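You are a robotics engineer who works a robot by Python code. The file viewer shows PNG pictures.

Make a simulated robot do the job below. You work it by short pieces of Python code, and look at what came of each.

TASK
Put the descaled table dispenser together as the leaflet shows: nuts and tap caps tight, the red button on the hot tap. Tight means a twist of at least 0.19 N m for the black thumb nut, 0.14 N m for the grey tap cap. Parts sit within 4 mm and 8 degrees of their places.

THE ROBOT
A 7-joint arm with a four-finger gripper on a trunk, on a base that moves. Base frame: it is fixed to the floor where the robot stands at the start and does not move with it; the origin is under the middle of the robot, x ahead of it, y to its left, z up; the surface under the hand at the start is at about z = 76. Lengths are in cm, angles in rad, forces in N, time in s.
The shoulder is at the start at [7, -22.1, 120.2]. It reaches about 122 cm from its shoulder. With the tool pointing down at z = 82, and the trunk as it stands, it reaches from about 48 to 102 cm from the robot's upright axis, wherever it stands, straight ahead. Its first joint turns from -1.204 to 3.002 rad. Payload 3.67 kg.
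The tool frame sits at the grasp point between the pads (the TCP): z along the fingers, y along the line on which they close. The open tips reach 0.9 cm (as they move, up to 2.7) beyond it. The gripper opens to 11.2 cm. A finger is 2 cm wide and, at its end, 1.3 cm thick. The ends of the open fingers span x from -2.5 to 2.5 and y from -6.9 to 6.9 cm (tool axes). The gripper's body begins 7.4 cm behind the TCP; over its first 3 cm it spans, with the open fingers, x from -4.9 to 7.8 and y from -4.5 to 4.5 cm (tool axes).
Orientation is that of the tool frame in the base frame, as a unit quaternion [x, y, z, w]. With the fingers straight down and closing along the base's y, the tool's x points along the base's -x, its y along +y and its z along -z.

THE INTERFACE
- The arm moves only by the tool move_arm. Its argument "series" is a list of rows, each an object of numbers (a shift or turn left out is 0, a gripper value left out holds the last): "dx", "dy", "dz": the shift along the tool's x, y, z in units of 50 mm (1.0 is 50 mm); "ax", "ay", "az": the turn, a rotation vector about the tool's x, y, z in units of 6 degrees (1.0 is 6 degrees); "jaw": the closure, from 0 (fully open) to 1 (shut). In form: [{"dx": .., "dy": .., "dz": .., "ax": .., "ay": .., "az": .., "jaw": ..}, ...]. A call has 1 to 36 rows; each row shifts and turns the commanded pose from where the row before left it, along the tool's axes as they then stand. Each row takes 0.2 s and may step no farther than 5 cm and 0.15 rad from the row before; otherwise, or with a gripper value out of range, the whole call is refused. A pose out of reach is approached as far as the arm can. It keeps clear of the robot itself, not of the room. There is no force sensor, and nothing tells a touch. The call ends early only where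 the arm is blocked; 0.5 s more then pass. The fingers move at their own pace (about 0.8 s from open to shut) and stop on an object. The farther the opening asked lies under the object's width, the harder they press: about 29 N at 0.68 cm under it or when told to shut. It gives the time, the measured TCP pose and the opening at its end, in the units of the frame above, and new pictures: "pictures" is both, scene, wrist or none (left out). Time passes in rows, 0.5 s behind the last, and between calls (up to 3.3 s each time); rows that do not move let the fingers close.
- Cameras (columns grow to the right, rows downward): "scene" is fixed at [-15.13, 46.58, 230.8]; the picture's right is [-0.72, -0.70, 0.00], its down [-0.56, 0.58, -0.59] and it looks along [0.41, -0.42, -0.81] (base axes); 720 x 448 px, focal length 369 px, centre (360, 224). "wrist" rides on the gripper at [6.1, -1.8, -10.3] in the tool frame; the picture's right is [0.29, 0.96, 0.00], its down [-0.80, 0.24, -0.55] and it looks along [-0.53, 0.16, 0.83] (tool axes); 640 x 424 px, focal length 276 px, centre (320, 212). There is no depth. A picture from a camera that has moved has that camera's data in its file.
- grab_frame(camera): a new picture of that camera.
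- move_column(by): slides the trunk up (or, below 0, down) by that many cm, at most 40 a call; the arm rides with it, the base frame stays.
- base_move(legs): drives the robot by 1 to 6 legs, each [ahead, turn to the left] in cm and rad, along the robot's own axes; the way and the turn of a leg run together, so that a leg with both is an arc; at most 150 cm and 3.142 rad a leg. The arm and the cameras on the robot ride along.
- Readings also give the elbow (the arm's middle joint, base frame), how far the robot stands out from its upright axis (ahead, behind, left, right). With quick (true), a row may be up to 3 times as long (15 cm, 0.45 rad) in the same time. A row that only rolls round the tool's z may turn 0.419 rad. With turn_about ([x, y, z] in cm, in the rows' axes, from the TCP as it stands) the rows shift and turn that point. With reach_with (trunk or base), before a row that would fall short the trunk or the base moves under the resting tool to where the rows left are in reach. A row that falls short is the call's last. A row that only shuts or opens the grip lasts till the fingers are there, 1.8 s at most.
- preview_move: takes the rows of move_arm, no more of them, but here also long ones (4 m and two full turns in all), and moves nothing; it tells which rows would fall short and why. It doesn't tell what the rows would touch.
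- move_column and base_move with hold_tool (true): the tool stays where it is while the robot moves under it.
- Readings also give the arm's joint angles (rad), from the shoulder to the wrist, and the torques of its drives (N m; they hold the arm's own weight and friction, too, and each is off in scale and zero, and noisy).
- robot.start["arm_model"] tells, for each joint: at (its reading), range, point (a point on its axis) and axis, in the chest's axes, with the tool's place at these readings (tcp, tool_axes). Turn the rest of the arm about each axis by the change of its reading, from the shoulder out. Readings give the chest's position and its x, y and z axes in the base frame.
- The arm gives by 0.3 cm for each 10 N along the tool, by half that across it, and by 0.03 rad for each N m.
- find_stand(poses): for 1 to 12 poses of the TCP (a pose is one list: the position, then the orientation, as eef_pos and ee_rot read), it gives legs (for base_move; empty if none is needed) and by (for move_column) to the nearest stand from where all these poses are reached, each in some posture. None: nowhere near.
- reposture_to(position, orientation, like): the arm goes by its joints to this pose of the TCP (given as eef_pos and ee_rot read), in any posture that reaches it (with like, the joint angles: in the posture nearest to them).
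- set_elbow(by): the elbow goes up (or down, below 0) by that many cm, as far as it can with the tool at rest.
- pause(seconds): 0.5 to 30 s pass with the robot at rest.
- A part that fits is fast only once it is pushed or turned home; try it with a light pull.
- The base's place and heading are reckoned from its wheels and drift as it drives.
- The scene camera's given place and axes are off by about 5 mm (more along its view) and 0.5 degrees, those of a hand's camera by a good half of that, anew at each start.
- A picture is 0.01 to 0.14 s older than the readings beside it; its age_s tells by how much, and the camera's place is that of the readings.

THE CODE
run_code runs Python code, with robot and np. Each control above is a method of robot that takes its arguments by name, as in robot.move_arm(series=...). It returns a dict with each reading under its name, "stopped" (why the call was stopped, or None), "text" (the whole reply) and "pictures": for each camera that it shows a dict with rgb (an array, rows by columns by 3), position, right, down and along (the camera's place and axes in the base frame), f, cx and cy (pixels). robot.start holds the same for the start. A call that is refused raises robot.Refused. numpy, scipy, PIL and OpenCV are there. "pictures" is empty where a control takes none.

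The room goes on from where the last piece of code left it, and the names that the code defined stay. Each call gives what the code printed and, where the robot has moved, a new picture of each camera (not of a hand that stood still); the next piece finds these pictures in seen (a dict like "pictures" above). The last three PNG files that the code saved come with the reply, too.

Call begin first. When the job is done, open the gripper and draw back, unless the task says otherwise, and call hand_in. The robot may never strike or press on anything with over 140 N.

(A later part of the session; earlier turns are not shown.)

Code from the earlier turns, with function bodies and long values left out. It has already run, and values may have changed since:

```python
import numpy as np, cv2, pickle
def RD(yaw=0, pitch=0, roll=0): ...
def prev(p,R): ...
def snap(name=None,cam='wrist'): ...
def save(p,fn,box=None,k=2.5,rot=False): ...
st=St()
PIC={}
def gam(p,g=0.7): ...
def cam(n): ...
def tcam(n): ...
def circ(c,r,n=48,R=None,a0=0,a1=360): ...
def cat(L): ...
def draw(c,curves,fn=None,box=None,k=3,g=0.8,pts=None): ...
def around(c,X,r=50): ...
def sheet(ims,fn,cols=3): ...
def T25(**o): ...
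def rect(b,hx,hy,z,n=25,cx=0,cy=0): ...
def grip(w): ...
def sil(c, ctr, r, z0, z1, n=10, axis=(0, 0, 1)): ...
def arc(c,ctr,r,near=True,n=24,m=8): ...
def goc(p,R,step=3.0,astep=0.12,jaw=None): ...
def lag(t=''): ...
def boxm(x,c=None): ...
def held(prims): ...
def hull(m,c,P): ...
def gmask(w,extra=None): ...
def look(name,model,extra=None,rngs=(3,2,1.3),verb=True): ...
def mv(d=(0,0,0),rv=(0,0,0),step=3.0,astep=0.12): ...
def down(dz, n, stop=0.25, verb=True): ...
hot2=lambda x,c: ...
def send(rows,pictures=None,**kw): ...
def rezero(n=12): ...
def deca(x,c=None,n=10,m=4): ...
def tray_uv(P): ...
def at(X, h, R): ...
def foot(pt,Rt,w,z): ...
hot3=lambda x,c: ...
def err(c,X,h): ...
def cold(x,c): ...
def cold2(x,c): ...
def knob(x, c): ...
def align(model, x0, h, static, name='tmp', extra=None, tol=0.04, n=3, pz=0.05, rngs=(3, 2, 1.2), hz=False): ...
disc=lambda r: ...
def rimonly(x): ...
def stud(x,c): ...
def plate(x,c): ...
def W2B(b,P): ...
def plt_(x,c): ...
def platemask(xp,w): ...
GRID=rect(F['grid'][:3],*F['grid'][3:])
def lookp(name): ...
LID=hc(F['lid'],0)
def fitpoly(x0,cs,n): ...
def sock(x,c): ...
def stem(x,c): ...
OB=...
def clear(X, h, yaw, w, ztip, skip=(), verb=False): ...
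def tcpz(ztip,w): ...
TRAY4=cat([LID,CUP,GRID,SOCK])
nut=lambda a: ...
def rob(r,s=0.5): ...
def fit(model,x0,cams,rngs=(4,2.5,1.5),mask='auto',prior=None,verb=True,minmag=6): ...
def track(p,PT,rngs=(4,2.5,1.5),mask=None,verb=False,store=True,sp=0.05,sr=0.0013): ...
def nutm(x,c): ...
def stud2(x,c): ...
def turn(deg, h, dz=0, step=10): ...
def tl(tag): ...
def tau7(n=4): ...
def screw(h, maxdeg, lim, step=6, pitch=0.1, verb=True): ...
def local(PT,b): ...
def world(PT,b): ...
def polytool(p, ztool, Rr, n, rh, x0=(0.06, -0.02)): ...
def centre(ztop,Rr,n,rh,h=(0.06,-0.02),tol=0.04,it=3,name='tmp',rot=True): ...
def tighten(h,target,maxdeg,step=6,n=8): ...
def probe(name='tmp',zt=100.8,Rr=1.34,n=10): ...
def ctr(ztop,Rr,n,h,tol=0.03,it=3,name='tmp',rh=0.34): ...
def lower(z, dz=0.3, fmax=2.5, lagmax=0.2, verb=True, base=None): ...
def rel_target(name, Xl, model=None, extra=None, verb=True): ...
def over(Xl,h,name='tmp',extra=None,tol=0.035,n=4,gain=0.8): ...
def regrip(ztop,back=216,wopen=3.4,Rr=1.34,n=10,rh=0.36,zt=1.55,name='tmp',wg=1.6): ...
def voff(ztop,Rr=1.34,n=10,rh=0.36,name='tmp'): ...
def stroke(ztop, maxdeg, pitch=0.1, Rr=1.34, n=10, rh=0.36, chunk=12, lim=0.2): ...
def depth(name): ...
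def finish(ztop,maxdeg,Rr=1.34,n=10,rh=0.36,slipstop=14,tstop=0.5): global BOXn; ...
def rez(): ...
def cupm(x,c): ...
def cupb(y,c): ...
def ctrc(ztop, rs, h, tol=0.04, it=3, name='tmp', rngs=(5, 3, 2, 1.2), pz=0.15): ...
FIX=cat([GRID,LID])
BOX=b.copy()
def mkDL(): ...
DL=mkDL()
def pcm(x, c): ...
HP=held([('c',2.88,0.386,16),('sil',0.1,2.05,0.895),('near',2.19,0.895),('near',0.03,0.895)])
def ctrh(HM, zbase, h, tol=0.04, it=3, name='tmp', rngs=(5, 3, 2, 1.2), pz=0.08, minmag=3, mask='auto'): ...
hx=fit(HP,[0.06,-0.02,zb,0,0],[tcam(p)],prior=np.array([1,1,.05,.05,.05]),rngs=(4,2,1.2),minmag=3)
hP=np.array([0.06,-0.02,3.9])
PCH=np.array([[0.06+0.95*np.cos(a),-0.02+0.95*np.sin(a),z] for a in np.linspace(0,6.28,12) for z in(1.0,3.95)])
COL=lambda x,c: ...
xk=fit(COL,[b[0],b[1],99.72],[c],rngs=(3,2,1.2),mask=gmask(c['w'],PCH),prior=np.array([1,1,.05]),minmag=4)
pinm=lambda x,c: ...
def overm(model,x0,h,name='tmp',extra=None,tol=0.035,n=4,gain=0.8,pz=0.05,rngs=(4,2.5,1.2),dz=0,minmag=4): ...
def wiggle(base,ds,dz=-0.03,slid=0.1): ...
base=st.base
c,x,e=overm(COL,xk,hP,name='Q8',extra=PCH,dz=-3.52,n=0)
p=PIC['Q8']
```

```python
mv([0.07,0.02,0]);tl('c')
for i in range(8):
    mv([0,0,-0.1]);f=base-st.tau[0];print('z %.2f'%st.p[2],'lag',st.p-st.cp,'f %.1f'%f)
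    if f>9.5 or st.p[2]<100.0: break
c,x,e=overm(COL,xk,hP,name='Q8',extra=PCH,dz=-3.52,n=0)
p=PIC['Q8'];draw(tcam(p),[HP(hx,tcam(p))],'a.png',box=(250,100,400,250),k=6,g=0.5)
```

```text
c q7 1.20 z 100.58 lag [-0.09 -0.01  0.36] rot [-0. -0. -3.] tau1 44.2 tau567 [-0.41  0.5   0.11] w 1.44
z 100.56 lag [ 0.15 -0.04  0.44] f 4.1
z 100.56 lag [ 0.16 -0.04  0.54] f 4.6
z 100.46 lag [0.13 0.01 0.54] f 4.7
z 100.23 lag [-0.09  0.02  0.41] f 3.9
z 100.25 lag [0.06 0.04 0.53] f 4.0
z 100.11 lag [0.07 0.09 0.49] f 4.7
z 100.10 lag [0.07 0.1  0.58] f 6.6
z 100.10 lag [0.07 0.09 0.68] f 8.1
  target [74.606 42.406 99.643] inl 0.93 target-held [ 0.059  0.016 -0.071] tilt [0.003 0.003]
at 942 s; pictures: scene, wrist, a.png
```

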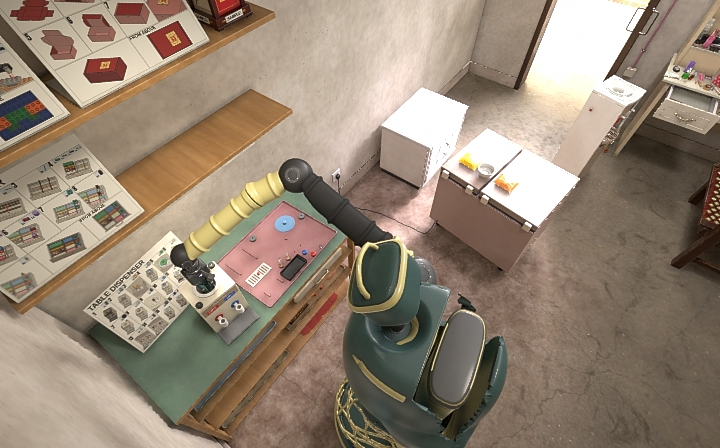

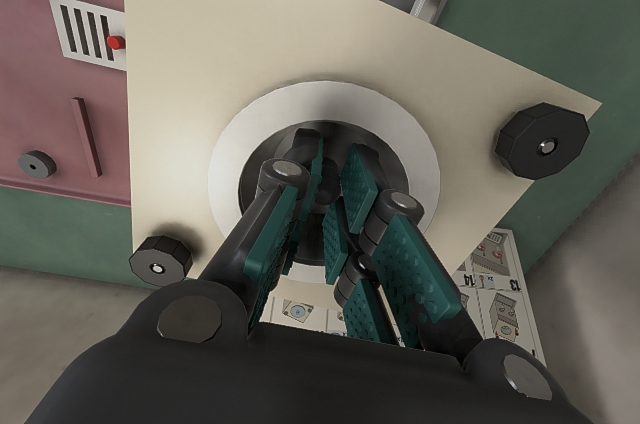

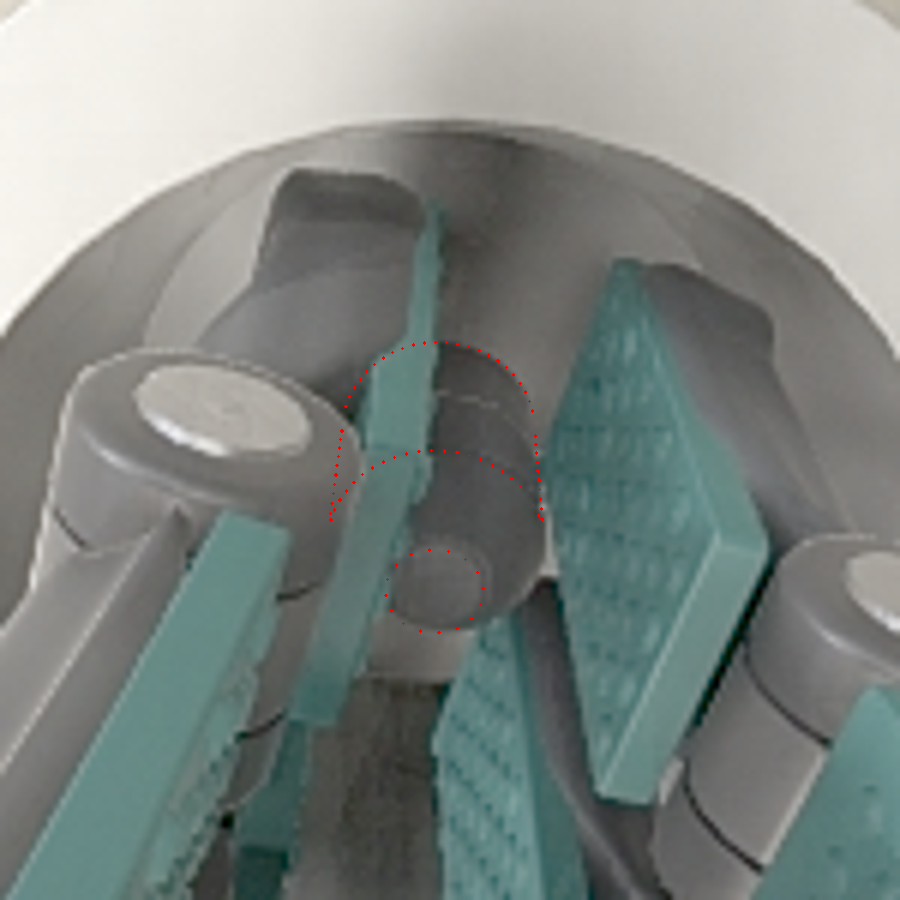

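```python
for i in range(2):
    mv([0,0,-0.1]);f=base-st.tau[0];print('z %.2f'%st.p[2],'lag',st.p-st.cp,'f %.1f'%f)
mv([0,0,0.68]);tl('eased');grip(1.85);tl('open');mv([0,0,0.8]);grip(2.3);mv([0,0,3.5],step=1.2);grip(8)
mv([0,0,1]);c=look('Q9',FIX,verb=False)
goc(np.array([72.5,42.3,104.5]),RD(5,pitch=12));c2=look('Q10',FIX,verb=False)
xk=fit(COL,xk,[c,c2],rngs=(4,2,1.2),minmag=4)
m=lambda x,c: cat([circ(x[:3],0.386,16),arc(c,[x[0],x[1],x[2]-0.68],0.895,True,10,25),sil(c,x,0.895,x[2]-2,x[2]-0.8,8)])
xx=fit(m,[xk[0],xk[1],99.05],[c,c2],rngs=(4,2,1.2),minmag=3);print('cap top below flange',xk[2]-xx[2],'expected',80.35-76.8-2.88)
sheet([draw(k,[m(xx,k),COL(xk,k)],box=around(k,xx,120),k=3) for k in(c,c2)],'a.png',cols=2)
```

```text
z 100.11 lag [0.07 0.1  0.79] f 8.1
z 100.09 lag [0.07 0.1  0.87] f 9.1
eased q7 1.21 z 100.09 lag [0.07 0.11 0.19] rot [ 2. -2. -1.] tau1 47.1 tau567 [-0.06  0.06 -0.05] w 1.44
open q7 1.21 z 100.08 lag [-0.03  0.07  0.18] rot [ 2. -2. -1.] tau1 47.3 tau567 [ 0.   -0.07  0.08] w 1.84
fit [74.557 42.281 99.694] n 217 med 0.27 inl 0.94
fit [74.524 42.28  99.036] n 82 med 0.25 inl 0.87
cap top below flange 0.6574769027384946 expected 0.6699999999999973
at 948 s; pictures: scene, wrist, a.png
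```

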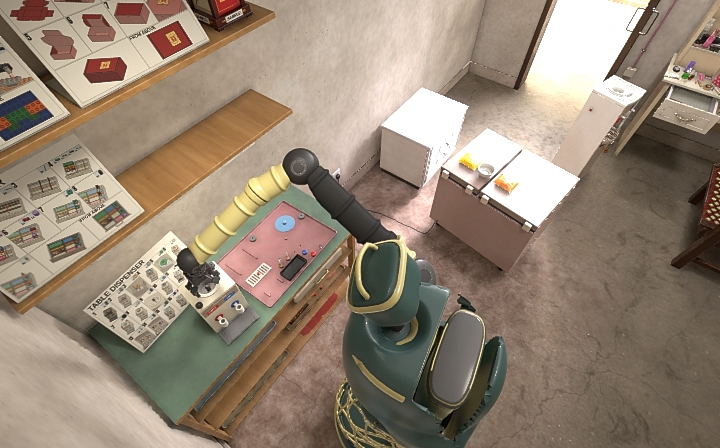

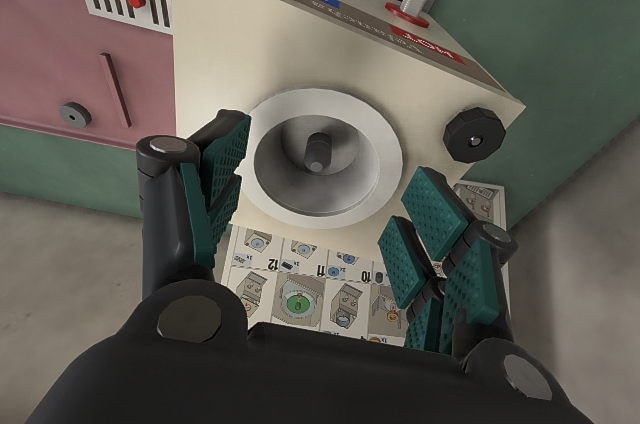

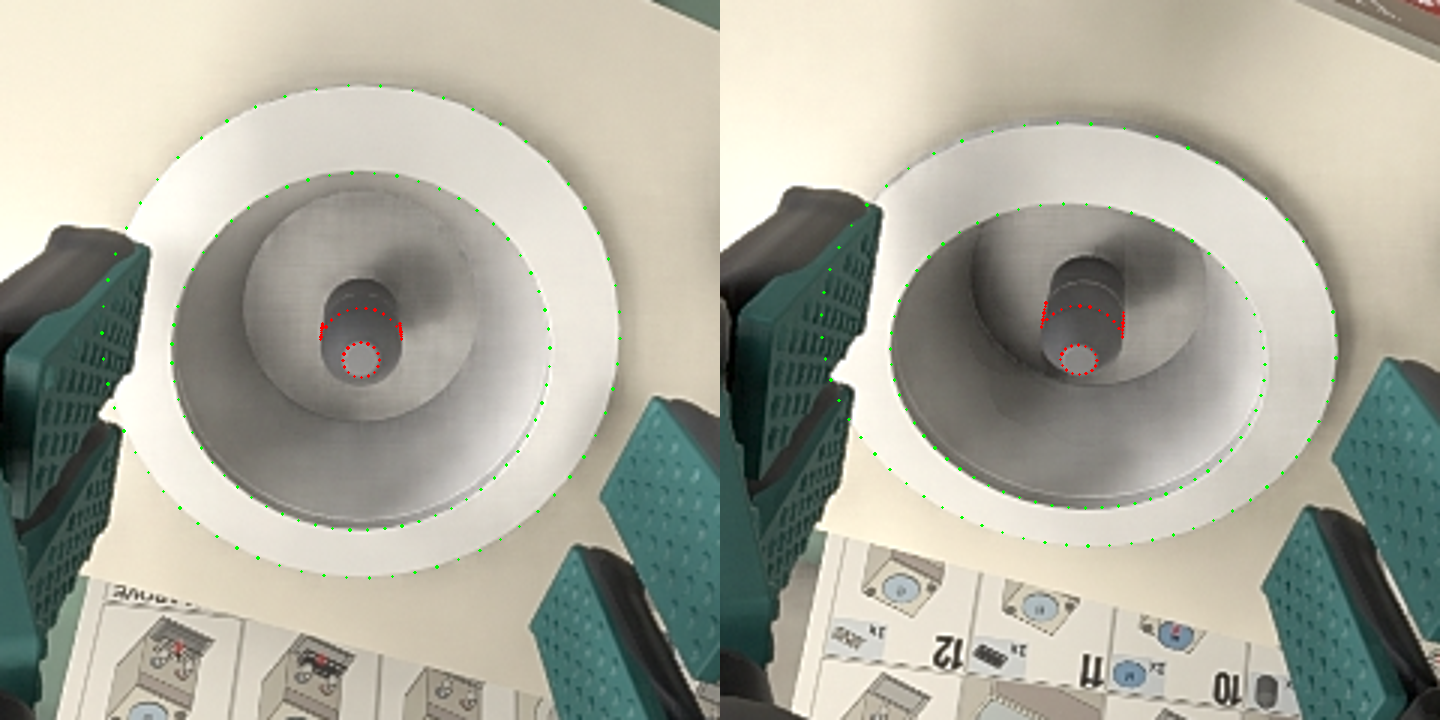

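```python
XK=xk.copy()
goc(np.array([76,14,108.]),RD(5));goc(np.array([86,-3,94.]),RD(5))
goc(np.array([88.5,-6.0,84.5]),RD(5,pitch=35));snap('B0')
goc(np.array([92,-6.2,85.]),RD(5));snap('B1')
cs=[]
for n in('B0','B1'):
    track(n,cat([LID,TRAY4]),verb=True);cs.append(cam(n))
kx=fit(knob,[91.42,-6.18,79.1,0.85,1.0,77.52],cs,rngs=(5,3,2,1.2),minmag=3)
sheet([draw(c,[knob(kx,c),LID],box=around(c,[91.42,-6.18,78],120),k=3) for c in cs],'a.png',cols=2)
```

```text
track d [ 0.093 -0.068  0.081] [0.234 1.958 0.399] n 126 med 0.14
track d [-0.02   0.015  0.087] [-0.355 -0.192  0.089] n 116 med 0.07
fit [91.422 -6.179 79.122  0.987  0.987 77.508] n 94 med 0.16 inl 0.89
at 957 s; pictures: scene, wrist, a.png
```

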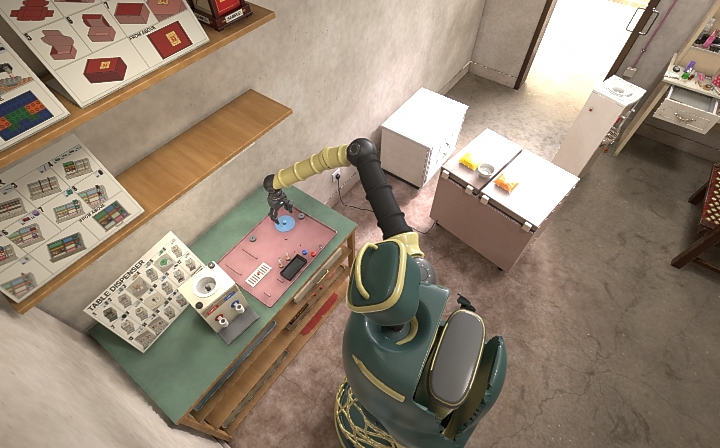

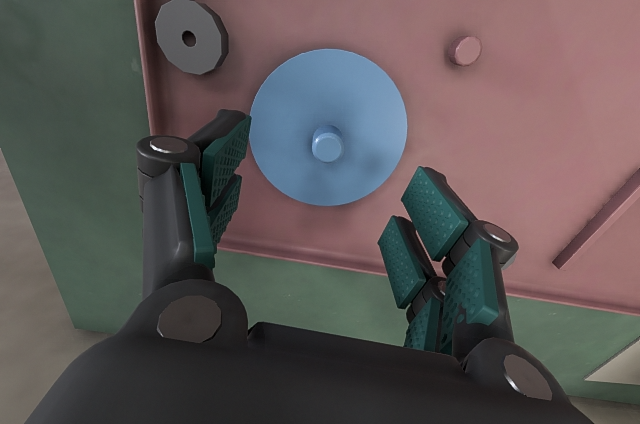

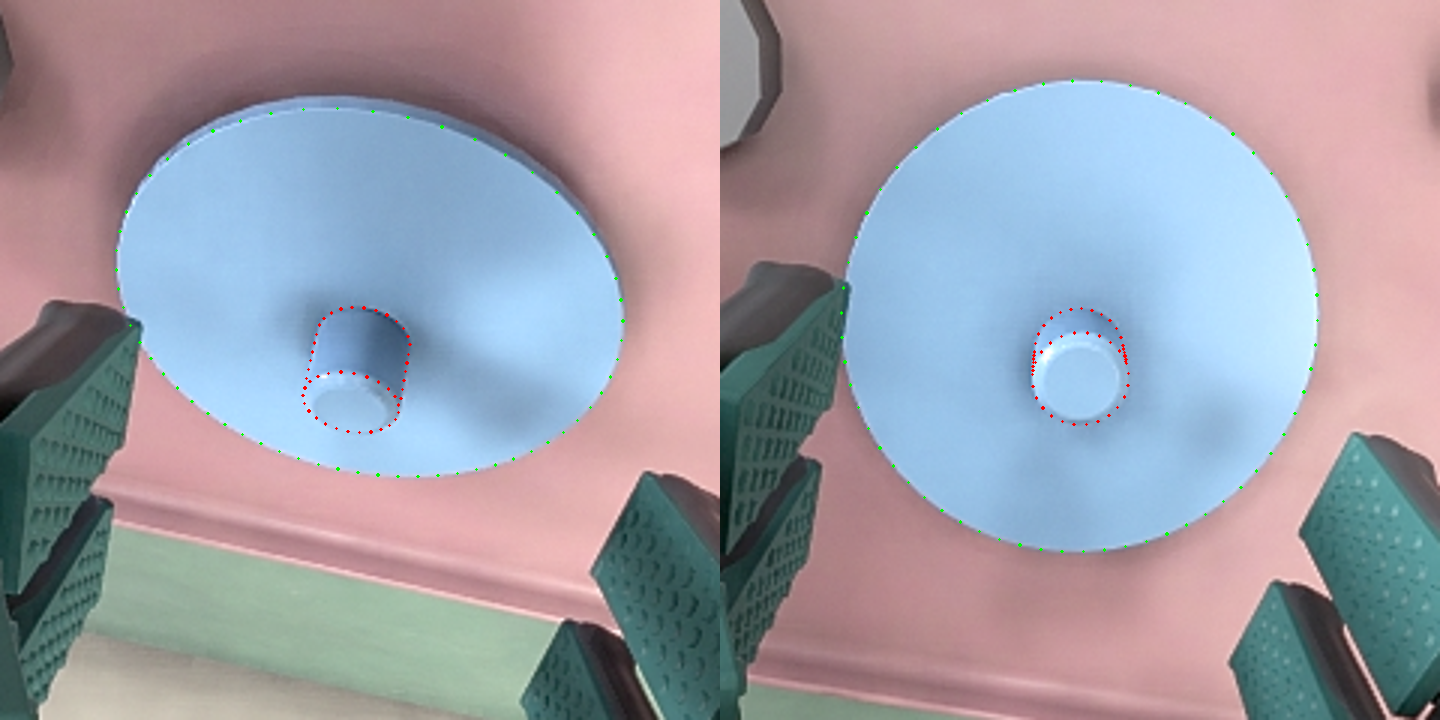

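```python
R=RD(5);grip(3.0);goc(np.array([91.45,-6.18,82.3]),R)
HL=held([('c',0,5.21,70),('near',0,0.99),('sil',0.1,1.4,0.99)])
p,x=ctrh(HL,77.52,(0.06,-0.02),tol=0.06)
mv([0,0,-(x[2]-2.8)],step=1);p,x=ctrh(HL,77.52,(0.06,-0.02),tol=0.05,name='B2');zb=x[2]
grip(2.1);print(st.w);grip(1.6);grip(1.0);tl('g')
mv([0,0,0.5]);mv([0,0,2.5]);tl('up')
p=snap('B3');hx=fit(HL,[0.06,-0.02,zb,0,0],[tcam(p)],prior=np.array([1,1,.1,.05,.05]),rngs=(4,2,1.2),minmag=3)
draw(tcam(p),[HL(hx,tcam(p))],'a.png',box=(180,60,480,280),k=3.5)
```

```text
in tool [ 0.11   0.098  4.828  0.003 -0.001] zt 4.76 inl 0.97
  in tool [ 0.087 -0.052  4.852  0.003 -0.   ] zt 4.78 inl 0.96
  in tool [-0.037 -0.102  2.787  0.003 -0.001] zt 2.75 inl 0.90
  in tool [ 0.022 -0.043  2.807  0.003 -0.001] zt 2.77 inl 0.94
2.08
g q7 0.59 z 80.30 lag [-0.03  0.02  0.05] rot [2. 0. 1.] tau1 42.9 tau567 [-0.09 -0.05  0.11] w 1.73
up q7 0.59 z 83.17 lag [ 0.07  0.11 -0.08] rot [2. 0. 1.] tau1 42.7 tau567 [ 0.14 -0.16 -0.05] w 1.73
fit [ 0.082 -0.03   2.834 -0.003 -0.01 ] n 46 med 0.16 inl 0.96
at 965 s; pictures: scene, wrist, a.png
```

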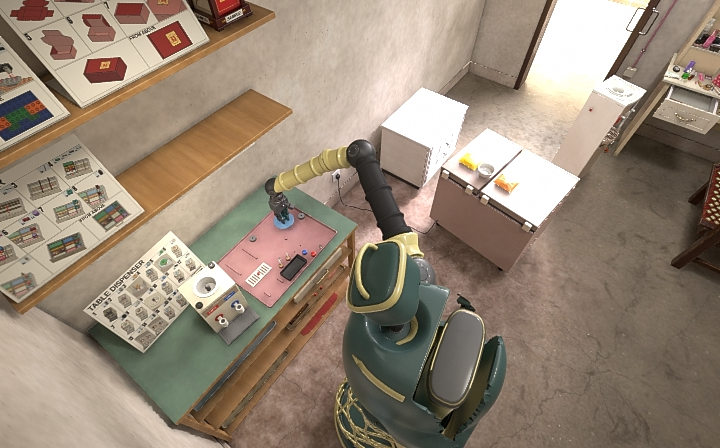

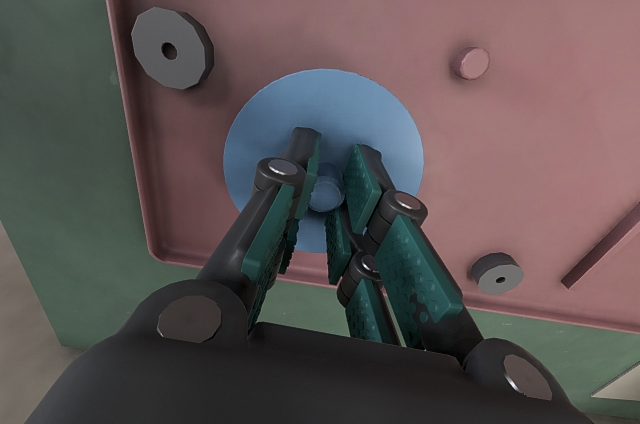

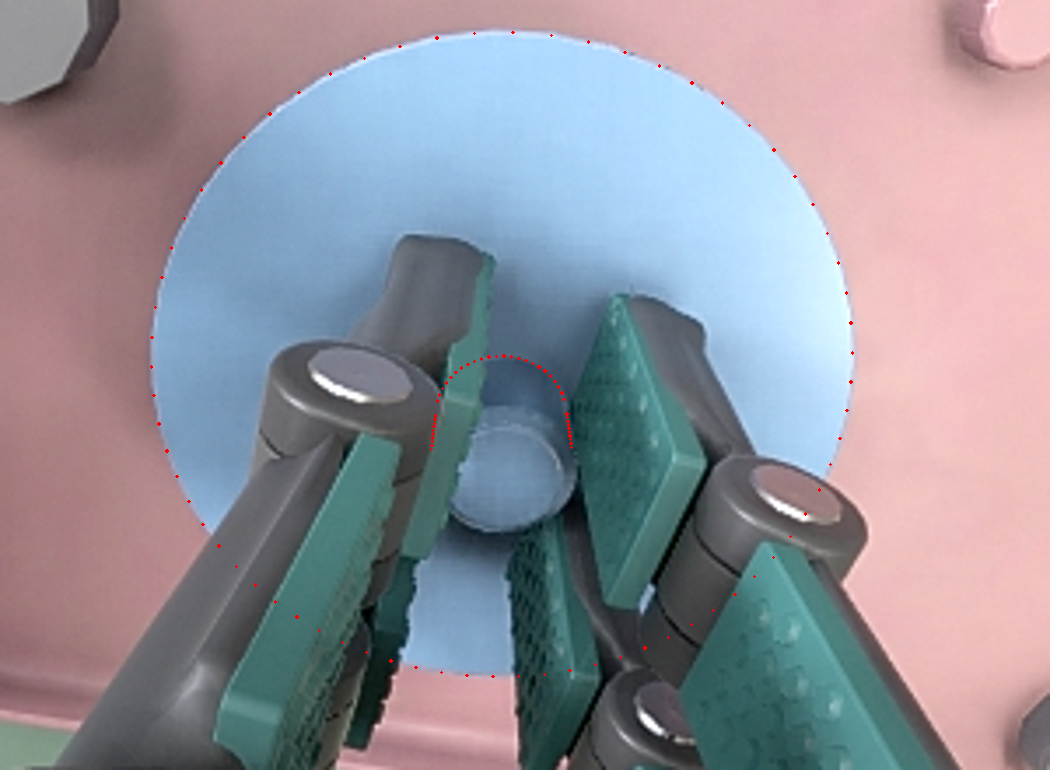

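```python
FIX=GRID;OB.pop('lid',None);OB.pop('lidknob',None)
LH=np.array([[0.08+5.3*np.cos(a),-0.03+5.3*np.sin(a),z] for a in np.linspace(0,6.28,24) for z in(2.8,3.25)])
goc(np.array([84,0,94.]),R);goc(np.array([77,14,107.]),R);goc(np.array([79,42.3,107.]),R)
PL=rect([0,0,0],7.52,8.52,99.38,30)
c=look('B4',FIX,LH,verb=False)
xk=fit(COL,XK,[c],rngs=(3,2,1.2),mask=gmask(c['w'],LH),prior=np.array([1,1,.03]),minmag=4)
b=fit(lambda x,c: world(PL,x),BOX,[c],rngs=(4,2,1.2),mask=gmask(c['w'],LH),minmag=4);print(W2B(b,xk))
for n in('Q9','Q10'):
    k=cam(n);x_=fit(COL,XK,[k],rngs=(3,2,1.2),prior=np.array([1,1,.03]),minmag=4,verb=False);b_=fit(lambda x,c: world(PL,x),BOX,[k],rngs=(4,2,1.2),minmag=4);print(W2B(b_,x_))
draw(c,[world(PL,b),COL(xk,c)],'a.png',box=(0,0,640,424),k=1.6)
```

```text
fit [74.535 42.276 99.686] n 44 med 0.21 inl 0.95
fit [74.527 42.315  0.039] n 45 med 0.14 inl 0.96
[ 0.006 -0.039]
fit [74.438 42.358  0.037] n 61 med 0.28 inl 0.67
[ 0.106 -0.088]
fit [74.417 42.357  0.038] n 62 med 0.12 inl 0.94
[ 0.144 -0.073]
at 970 s; pictures: scene, wrist, a.png
```

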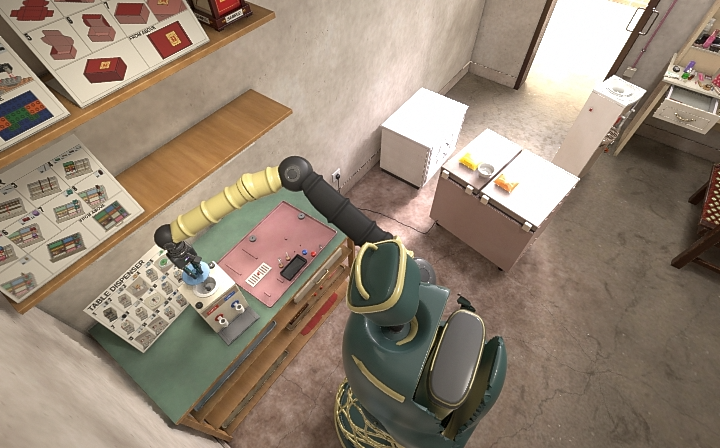

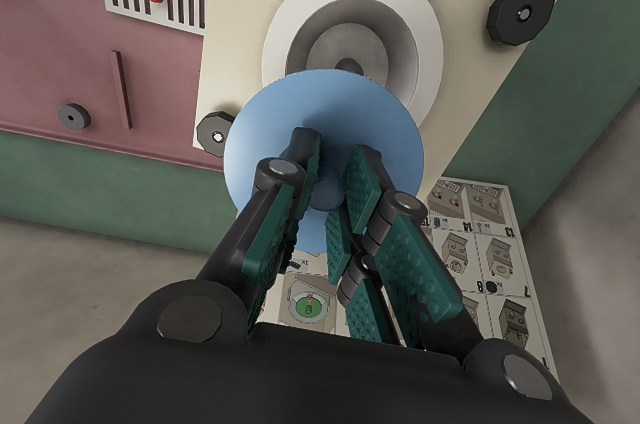

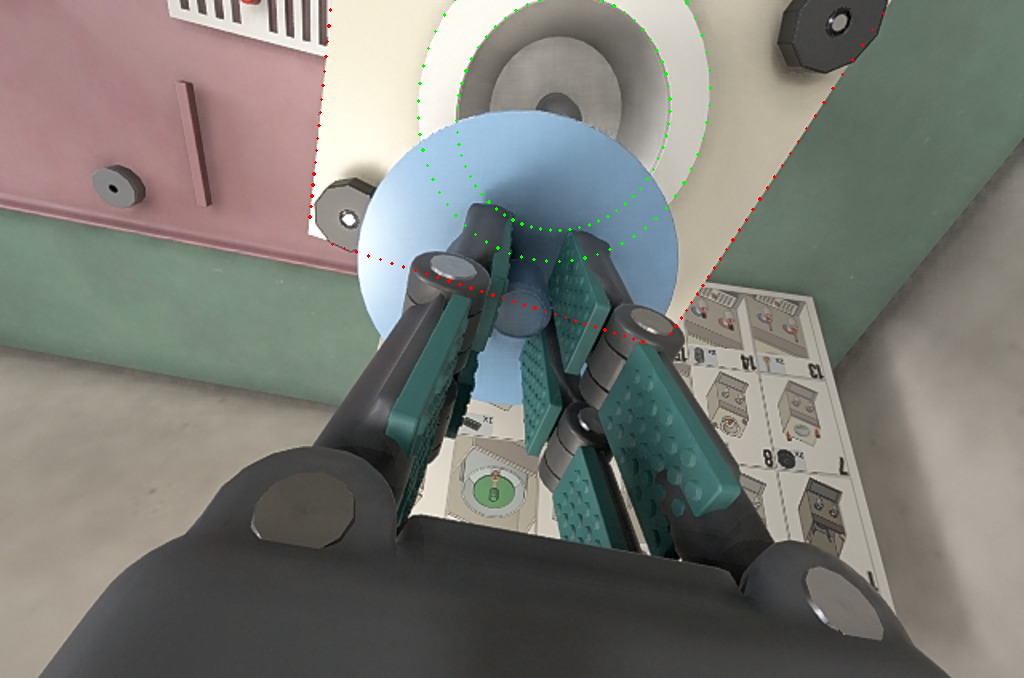

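```python
DLs=DL;DL=PL;BOX=np.array([74.43,42.35,0.038])
hL=np.array([0.08,-0.03,3.18])
goc(np.array([74.6,42.3,105.5]),R);mv([0,0,-1.6]);c,b,e=over([0.1,-0.07,99.70],hL,'B5',LH,tol=0.04)
r=lower(st.cp[2]+e[2]-0.25,dz=0.12,lagmax=0.35,fmax=2.5);tl('x');base=st.base
c,b,e=over([0.1,-0.07,99.70],hL,'B6',LH,n=0)
p=PIC['B6'];hx=fit(HL,hx,[tcam(p)],prior=np.array([1,1,.1,.05,.05]),rngs=(4,2,1.2),minmag=3)
save(gam(p),'a.png',box=(180,20,480,280),k=3.5)
```

```text
box [74.459 42.31   0.036] inl 0.95 target-held [-0.129  0.017 -1.109] tilt [0.001 0.001]
  box [74.442 42.3    0.038] inl 0.98 target-held [-0.037  0.039 -1.01 ] tilt [0.001 0.001]
free 103.82/0.04/0.0 103.69/0.03/-0.8 103.69/0.15/-0.9 103.41/-0.01/-0.8 103.46/0.16/0.3 103.30/0.12/-0.3 103.12/0.06/0.0 103.19/0.25/0.6 102.91/0.09/-0.5 102.88/0.18/0.8 102.86/0.22/2.3 lag [ 0.043 -0.043  0.22 ]
x q7 1.15 z 102.86 lag [ 0.04 -0.04  0.22] rot [4. 0. 1.] tau1 45.4 tau567 [-0.11  0.02  0.01] w 1.73
  box [74.455 42.299  0.038] inl 0.93 target-held [ 0.022 -0.03   0.014] tilt [0.    0.002]
fit [ 0.057 -0.03   2.861 -0.023 -0.003] n 47 med 0.19 inl 0.98
at 980 s; pictures: scene, wrist, a.png
```

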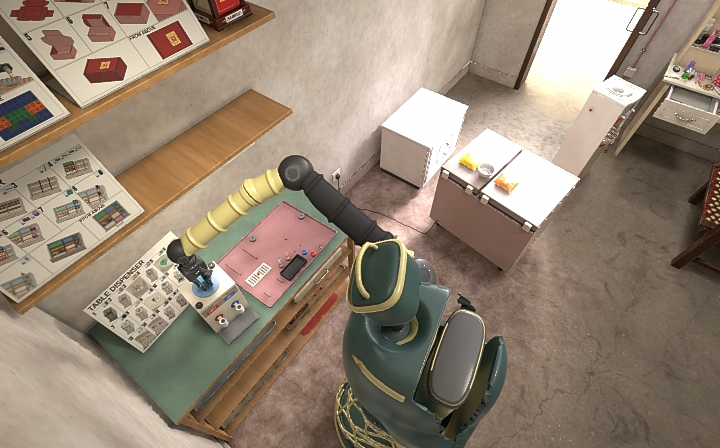

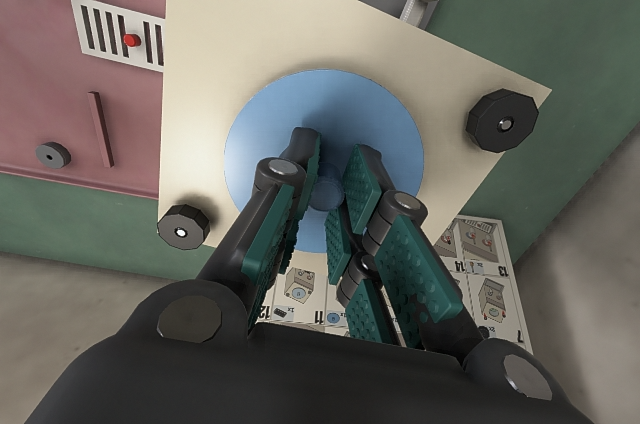

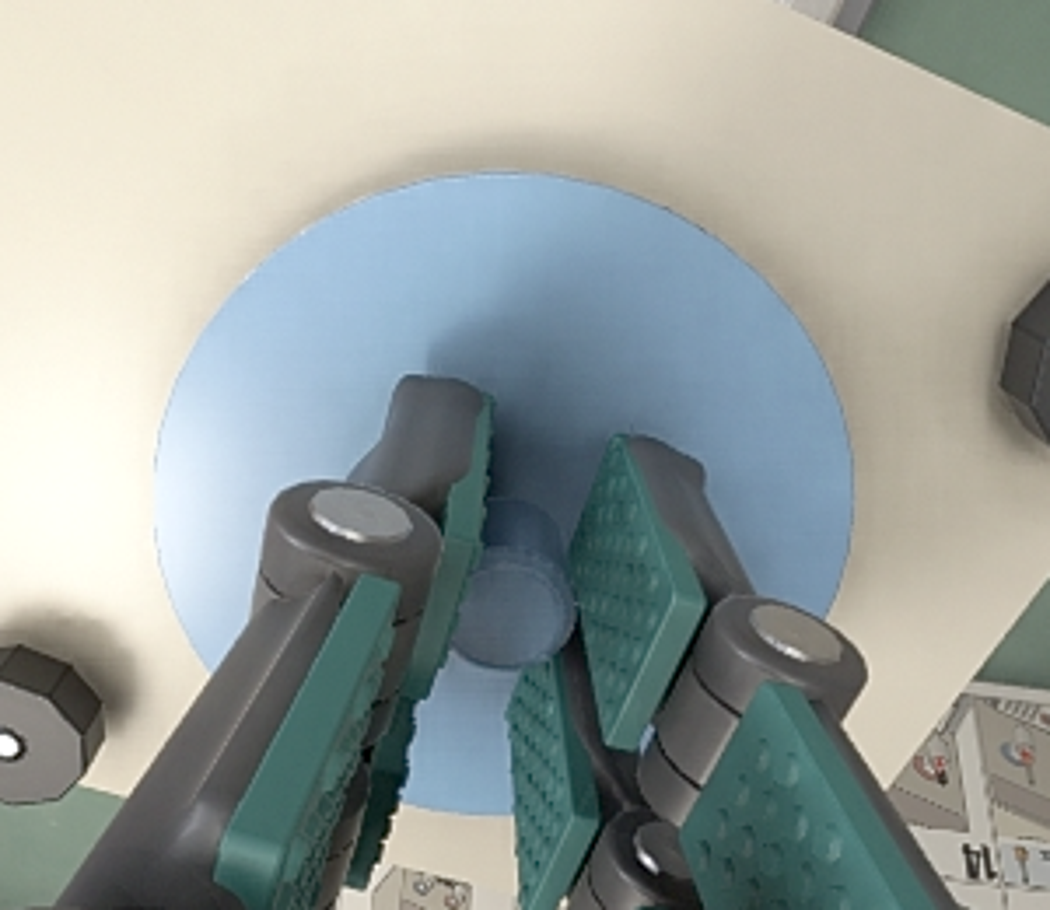

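```python
for i in range(4):
    mv([0,0,-0.1]);f=base-st.tau[0];print('z %.2f'%st.p[2],'lag',st.p-st.cp,'f %.1f'%f)
    if f>8: break
mv([0,0,0.1*(i+1)+0.1]);grip(3.0);mv([0,0,4]);grip(8)
goc(np.array([66,42.2,105.]),RD(2,pitch=35));c=look('B7',FIX,verb=False)
b=fit(lambda x,c: world(PL,x),BOX,[c],rngs=(4,2,1.2),minmag=4)
save(gam(PIC['B7']),'a.png',box=(180,60,500,300),k=3.3)
```

```text
z 102.86 lag [ 0.053 -0.063  0.32 ] f 2.6
z 102.86 lag [ 0.063 -0.063  0.42 ] f 5.6
z 102.86 lag [ 0.053 -0.063  0.52 ] f 6.9
z 102.86 lag [ 0.053 -0.063  0.62 ] f 7.9
fit [74.211 42.434  0.037] n 72 med 0.10 inl 0.96
at 986 s; pictures: scene, wrist, a.png
```

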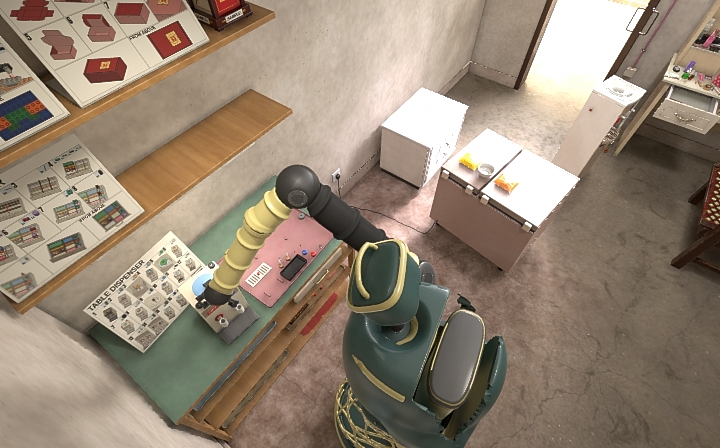

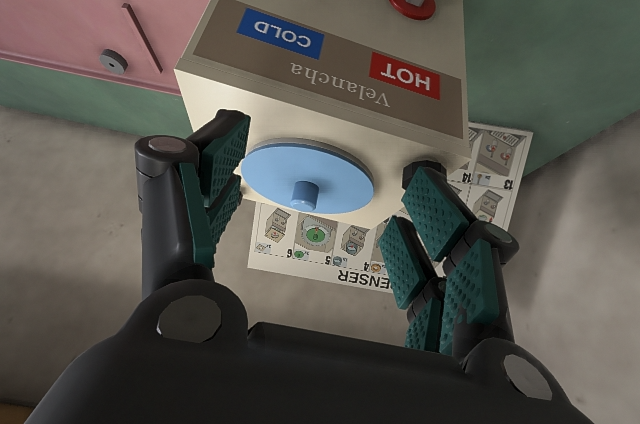

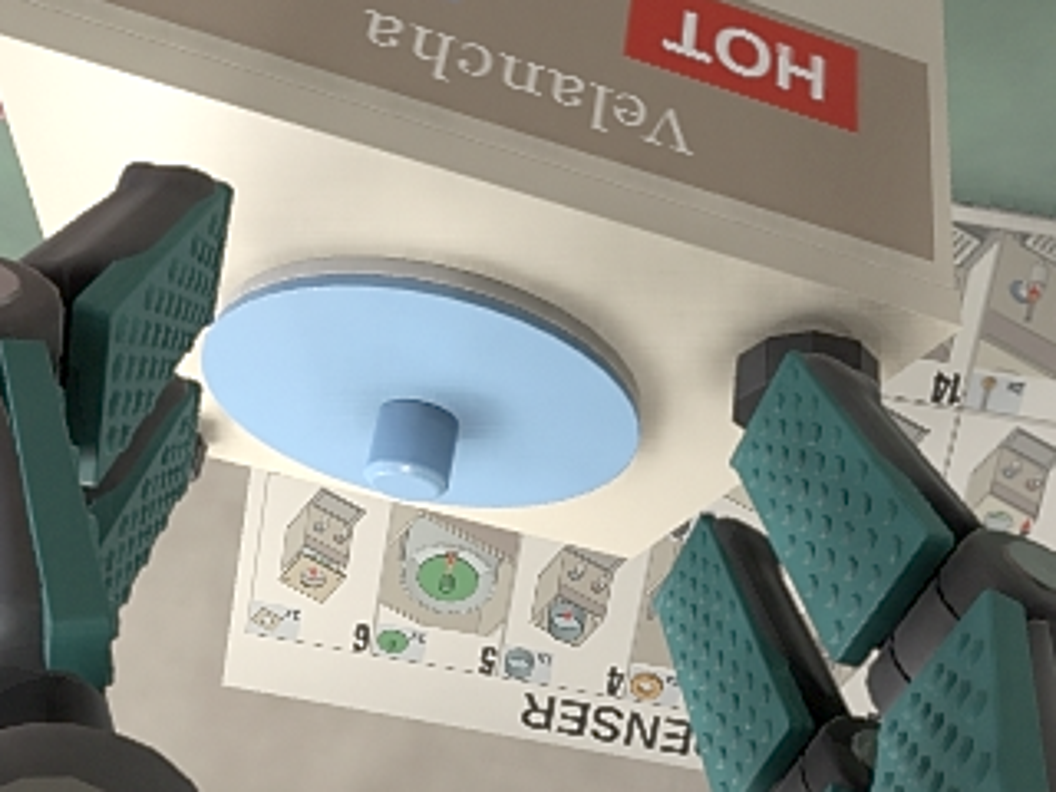

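```python
goc(np.array([56,41.8,103.]),RD(2,pitch=15));grip(11.2)
print(prev(np.array([55,41.5,86.]),RD(2,pitch=30)))
goc(np.array([56,41.7,96.]),RD(2,pitch=10));snap('E0');tl('0')
goc(np.array([54,41.6,86.]),RD(2,pitch=30));snap('E1');tl('1')
save(gam(PIC['E0']),'a.png',box=(80,0,560,300),k=2.5)
save(gam(PIC['E1']),'b.png',box=(80,0,560,300),k=2.5)
```

```text
every row is in reach
0 q7 1.78 z 96.09 lag [0.08 0.03 0.09] rot [ 1. -6.  3.] tau1 38.0 tau567 [-0.35 -0.1   0.06] w 11.2
1 q7 2.55 z 85.99 lag [ 0.18  0.1  -0.01] rot [ 1. -5. -1.] tau1 36.7 tau567 [-0.41 -0.84  0.06] w 11.2
at 991 s; pictures: scene, wrist, a.png, b.png
```

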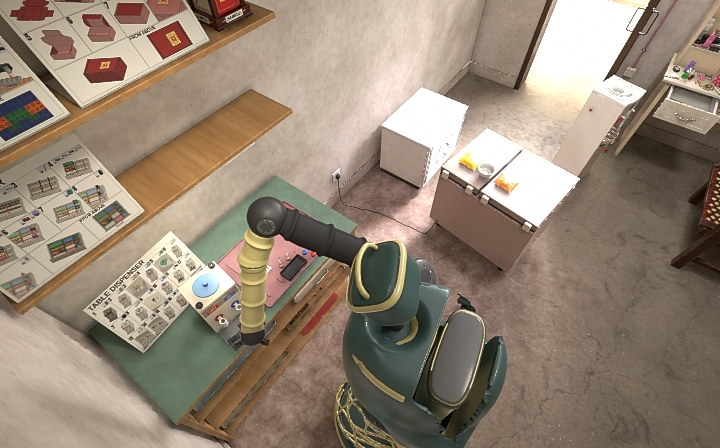

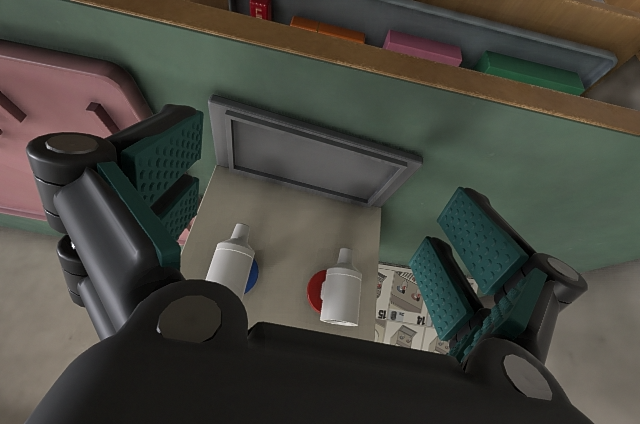

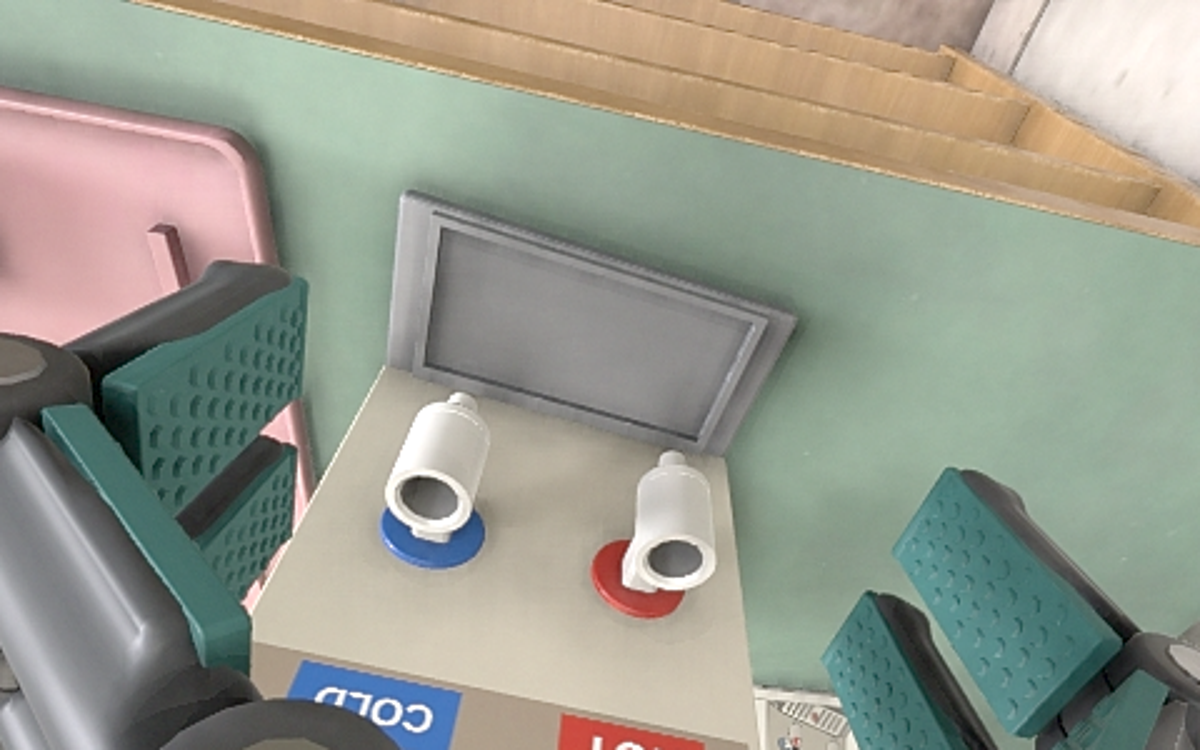

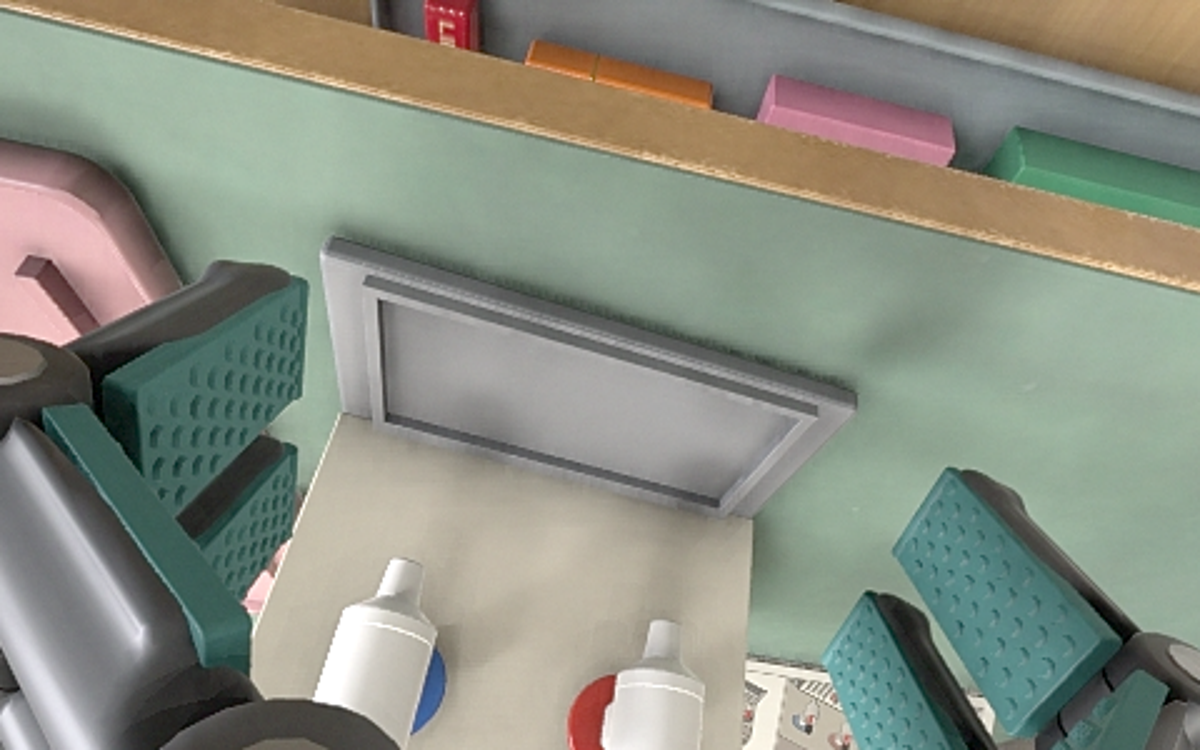

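```python
def TT(**o): return T25(**{n:(a[0]+200,a[1]) for n,a in o.items()})
for nm,o in dict(fr=dict(E0=(441,228),E1=(379,299)),fl=dict(E0=(752,323),E1=(802,420)),br=dict(E0=(424,367),E1=(385,423)),bl=dict(E0=(697,441),E1=(716,508)),
   basefr=dict(E0=(402,198),E1=(321,254)),basefl=dict(E0=(795,321),E1=(856,407)),wallr=dict(E0=(386,366),E1=(340,412)),walll=dict(E0=(725,457),E1=(753,518)),spc=dict(E0=(462,402),E1=(405,563)),sph=dict(E0=(673,459),E1=(664,624))).items():
    X,e=TT(**o);print(nm,X,'local',W2B(BOX,X),'err %.1f'%e)
```

```text
fr [60.069 35.204 77.668] local [-14.622  -6.595] err 0.1
fl [59.406 48.415 77.815] local [-14.783   6.631] err 1.0
br [66.435 35.484 77.818] local [-8.25  -6.557] err 0.4
bl [65.841 48.608 77.828] local [-8.345  6.579] err 0.9
basefr [59.711 33.426 77.044] local [-15.048  -8.358] err 0.7
basefl [59.152 50.329 76.811] local [-14.964   8.554] err 0.4
wallr [67.31  33.701 77.362] local [-7.444 -8.372] err 0.8
walll [66.518 50.502 77.395] local [-7.596  8.447] err 0.4
spc [63.003 37.892 84.267] local [-11.588  -4.021] err 0.7
sph [62.644 45.884 84.335] local [-11.643   3.98 ] err 1.0
at 991 s; pictures: none, as the robot has not moved
```

```python
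goc(np.array([55,41.7,96.]),RD(2,pitch=10));goc(np.array([58,22,96.]),RD(9));
goc(np.array([68,7.3,88.]),RD(9.3));snap('V0');tl('0')
goc(np.array([66,7.0,86.]),RD(9.3,pitch=25));snap('V1');tl('1')
goc(np.array([68,7.3,88.]),RD(99.3));goc(np.array([68,5,86.5]),RD(99.3,pitch=20));snap('V2');tl('2')
save(gam(PIC['V0'],0.5),'a.png',box=(80,0,560,300),k=2.5)
save(gam(PIC['V1'],0.5),'b.png',box=(80,0,560,300),k=2.5)
save(gam(PIC['V2'],0.5),'c.png',box=(80,0,560,300),k=2.5)
```

```text
0 q7 1.15 z 88.01 lag [0.12 0.11 0.01] rot [2. 0. 4.] tau1 36.2 tau567 [ 0.03 -0.16  0.04] w 11.2
1 q7 1.91 z 85.88 lag [ 0.1   0.12 -0.12] rot [ 4. -0.  3.] tau1 32.8 tau567 [-0.53 -0.46  0.18] w 11.2
2 q7 -0.80 z 86.46 lag [ 0.19 -0.02 -0.04] rot [0. 4. 2.] tau1 32.1 tau567 [0.13 0.35 0.1 ] w 11.2
at 1003 s; pictures: scene, wrist, a.png, b.png, c.png
```

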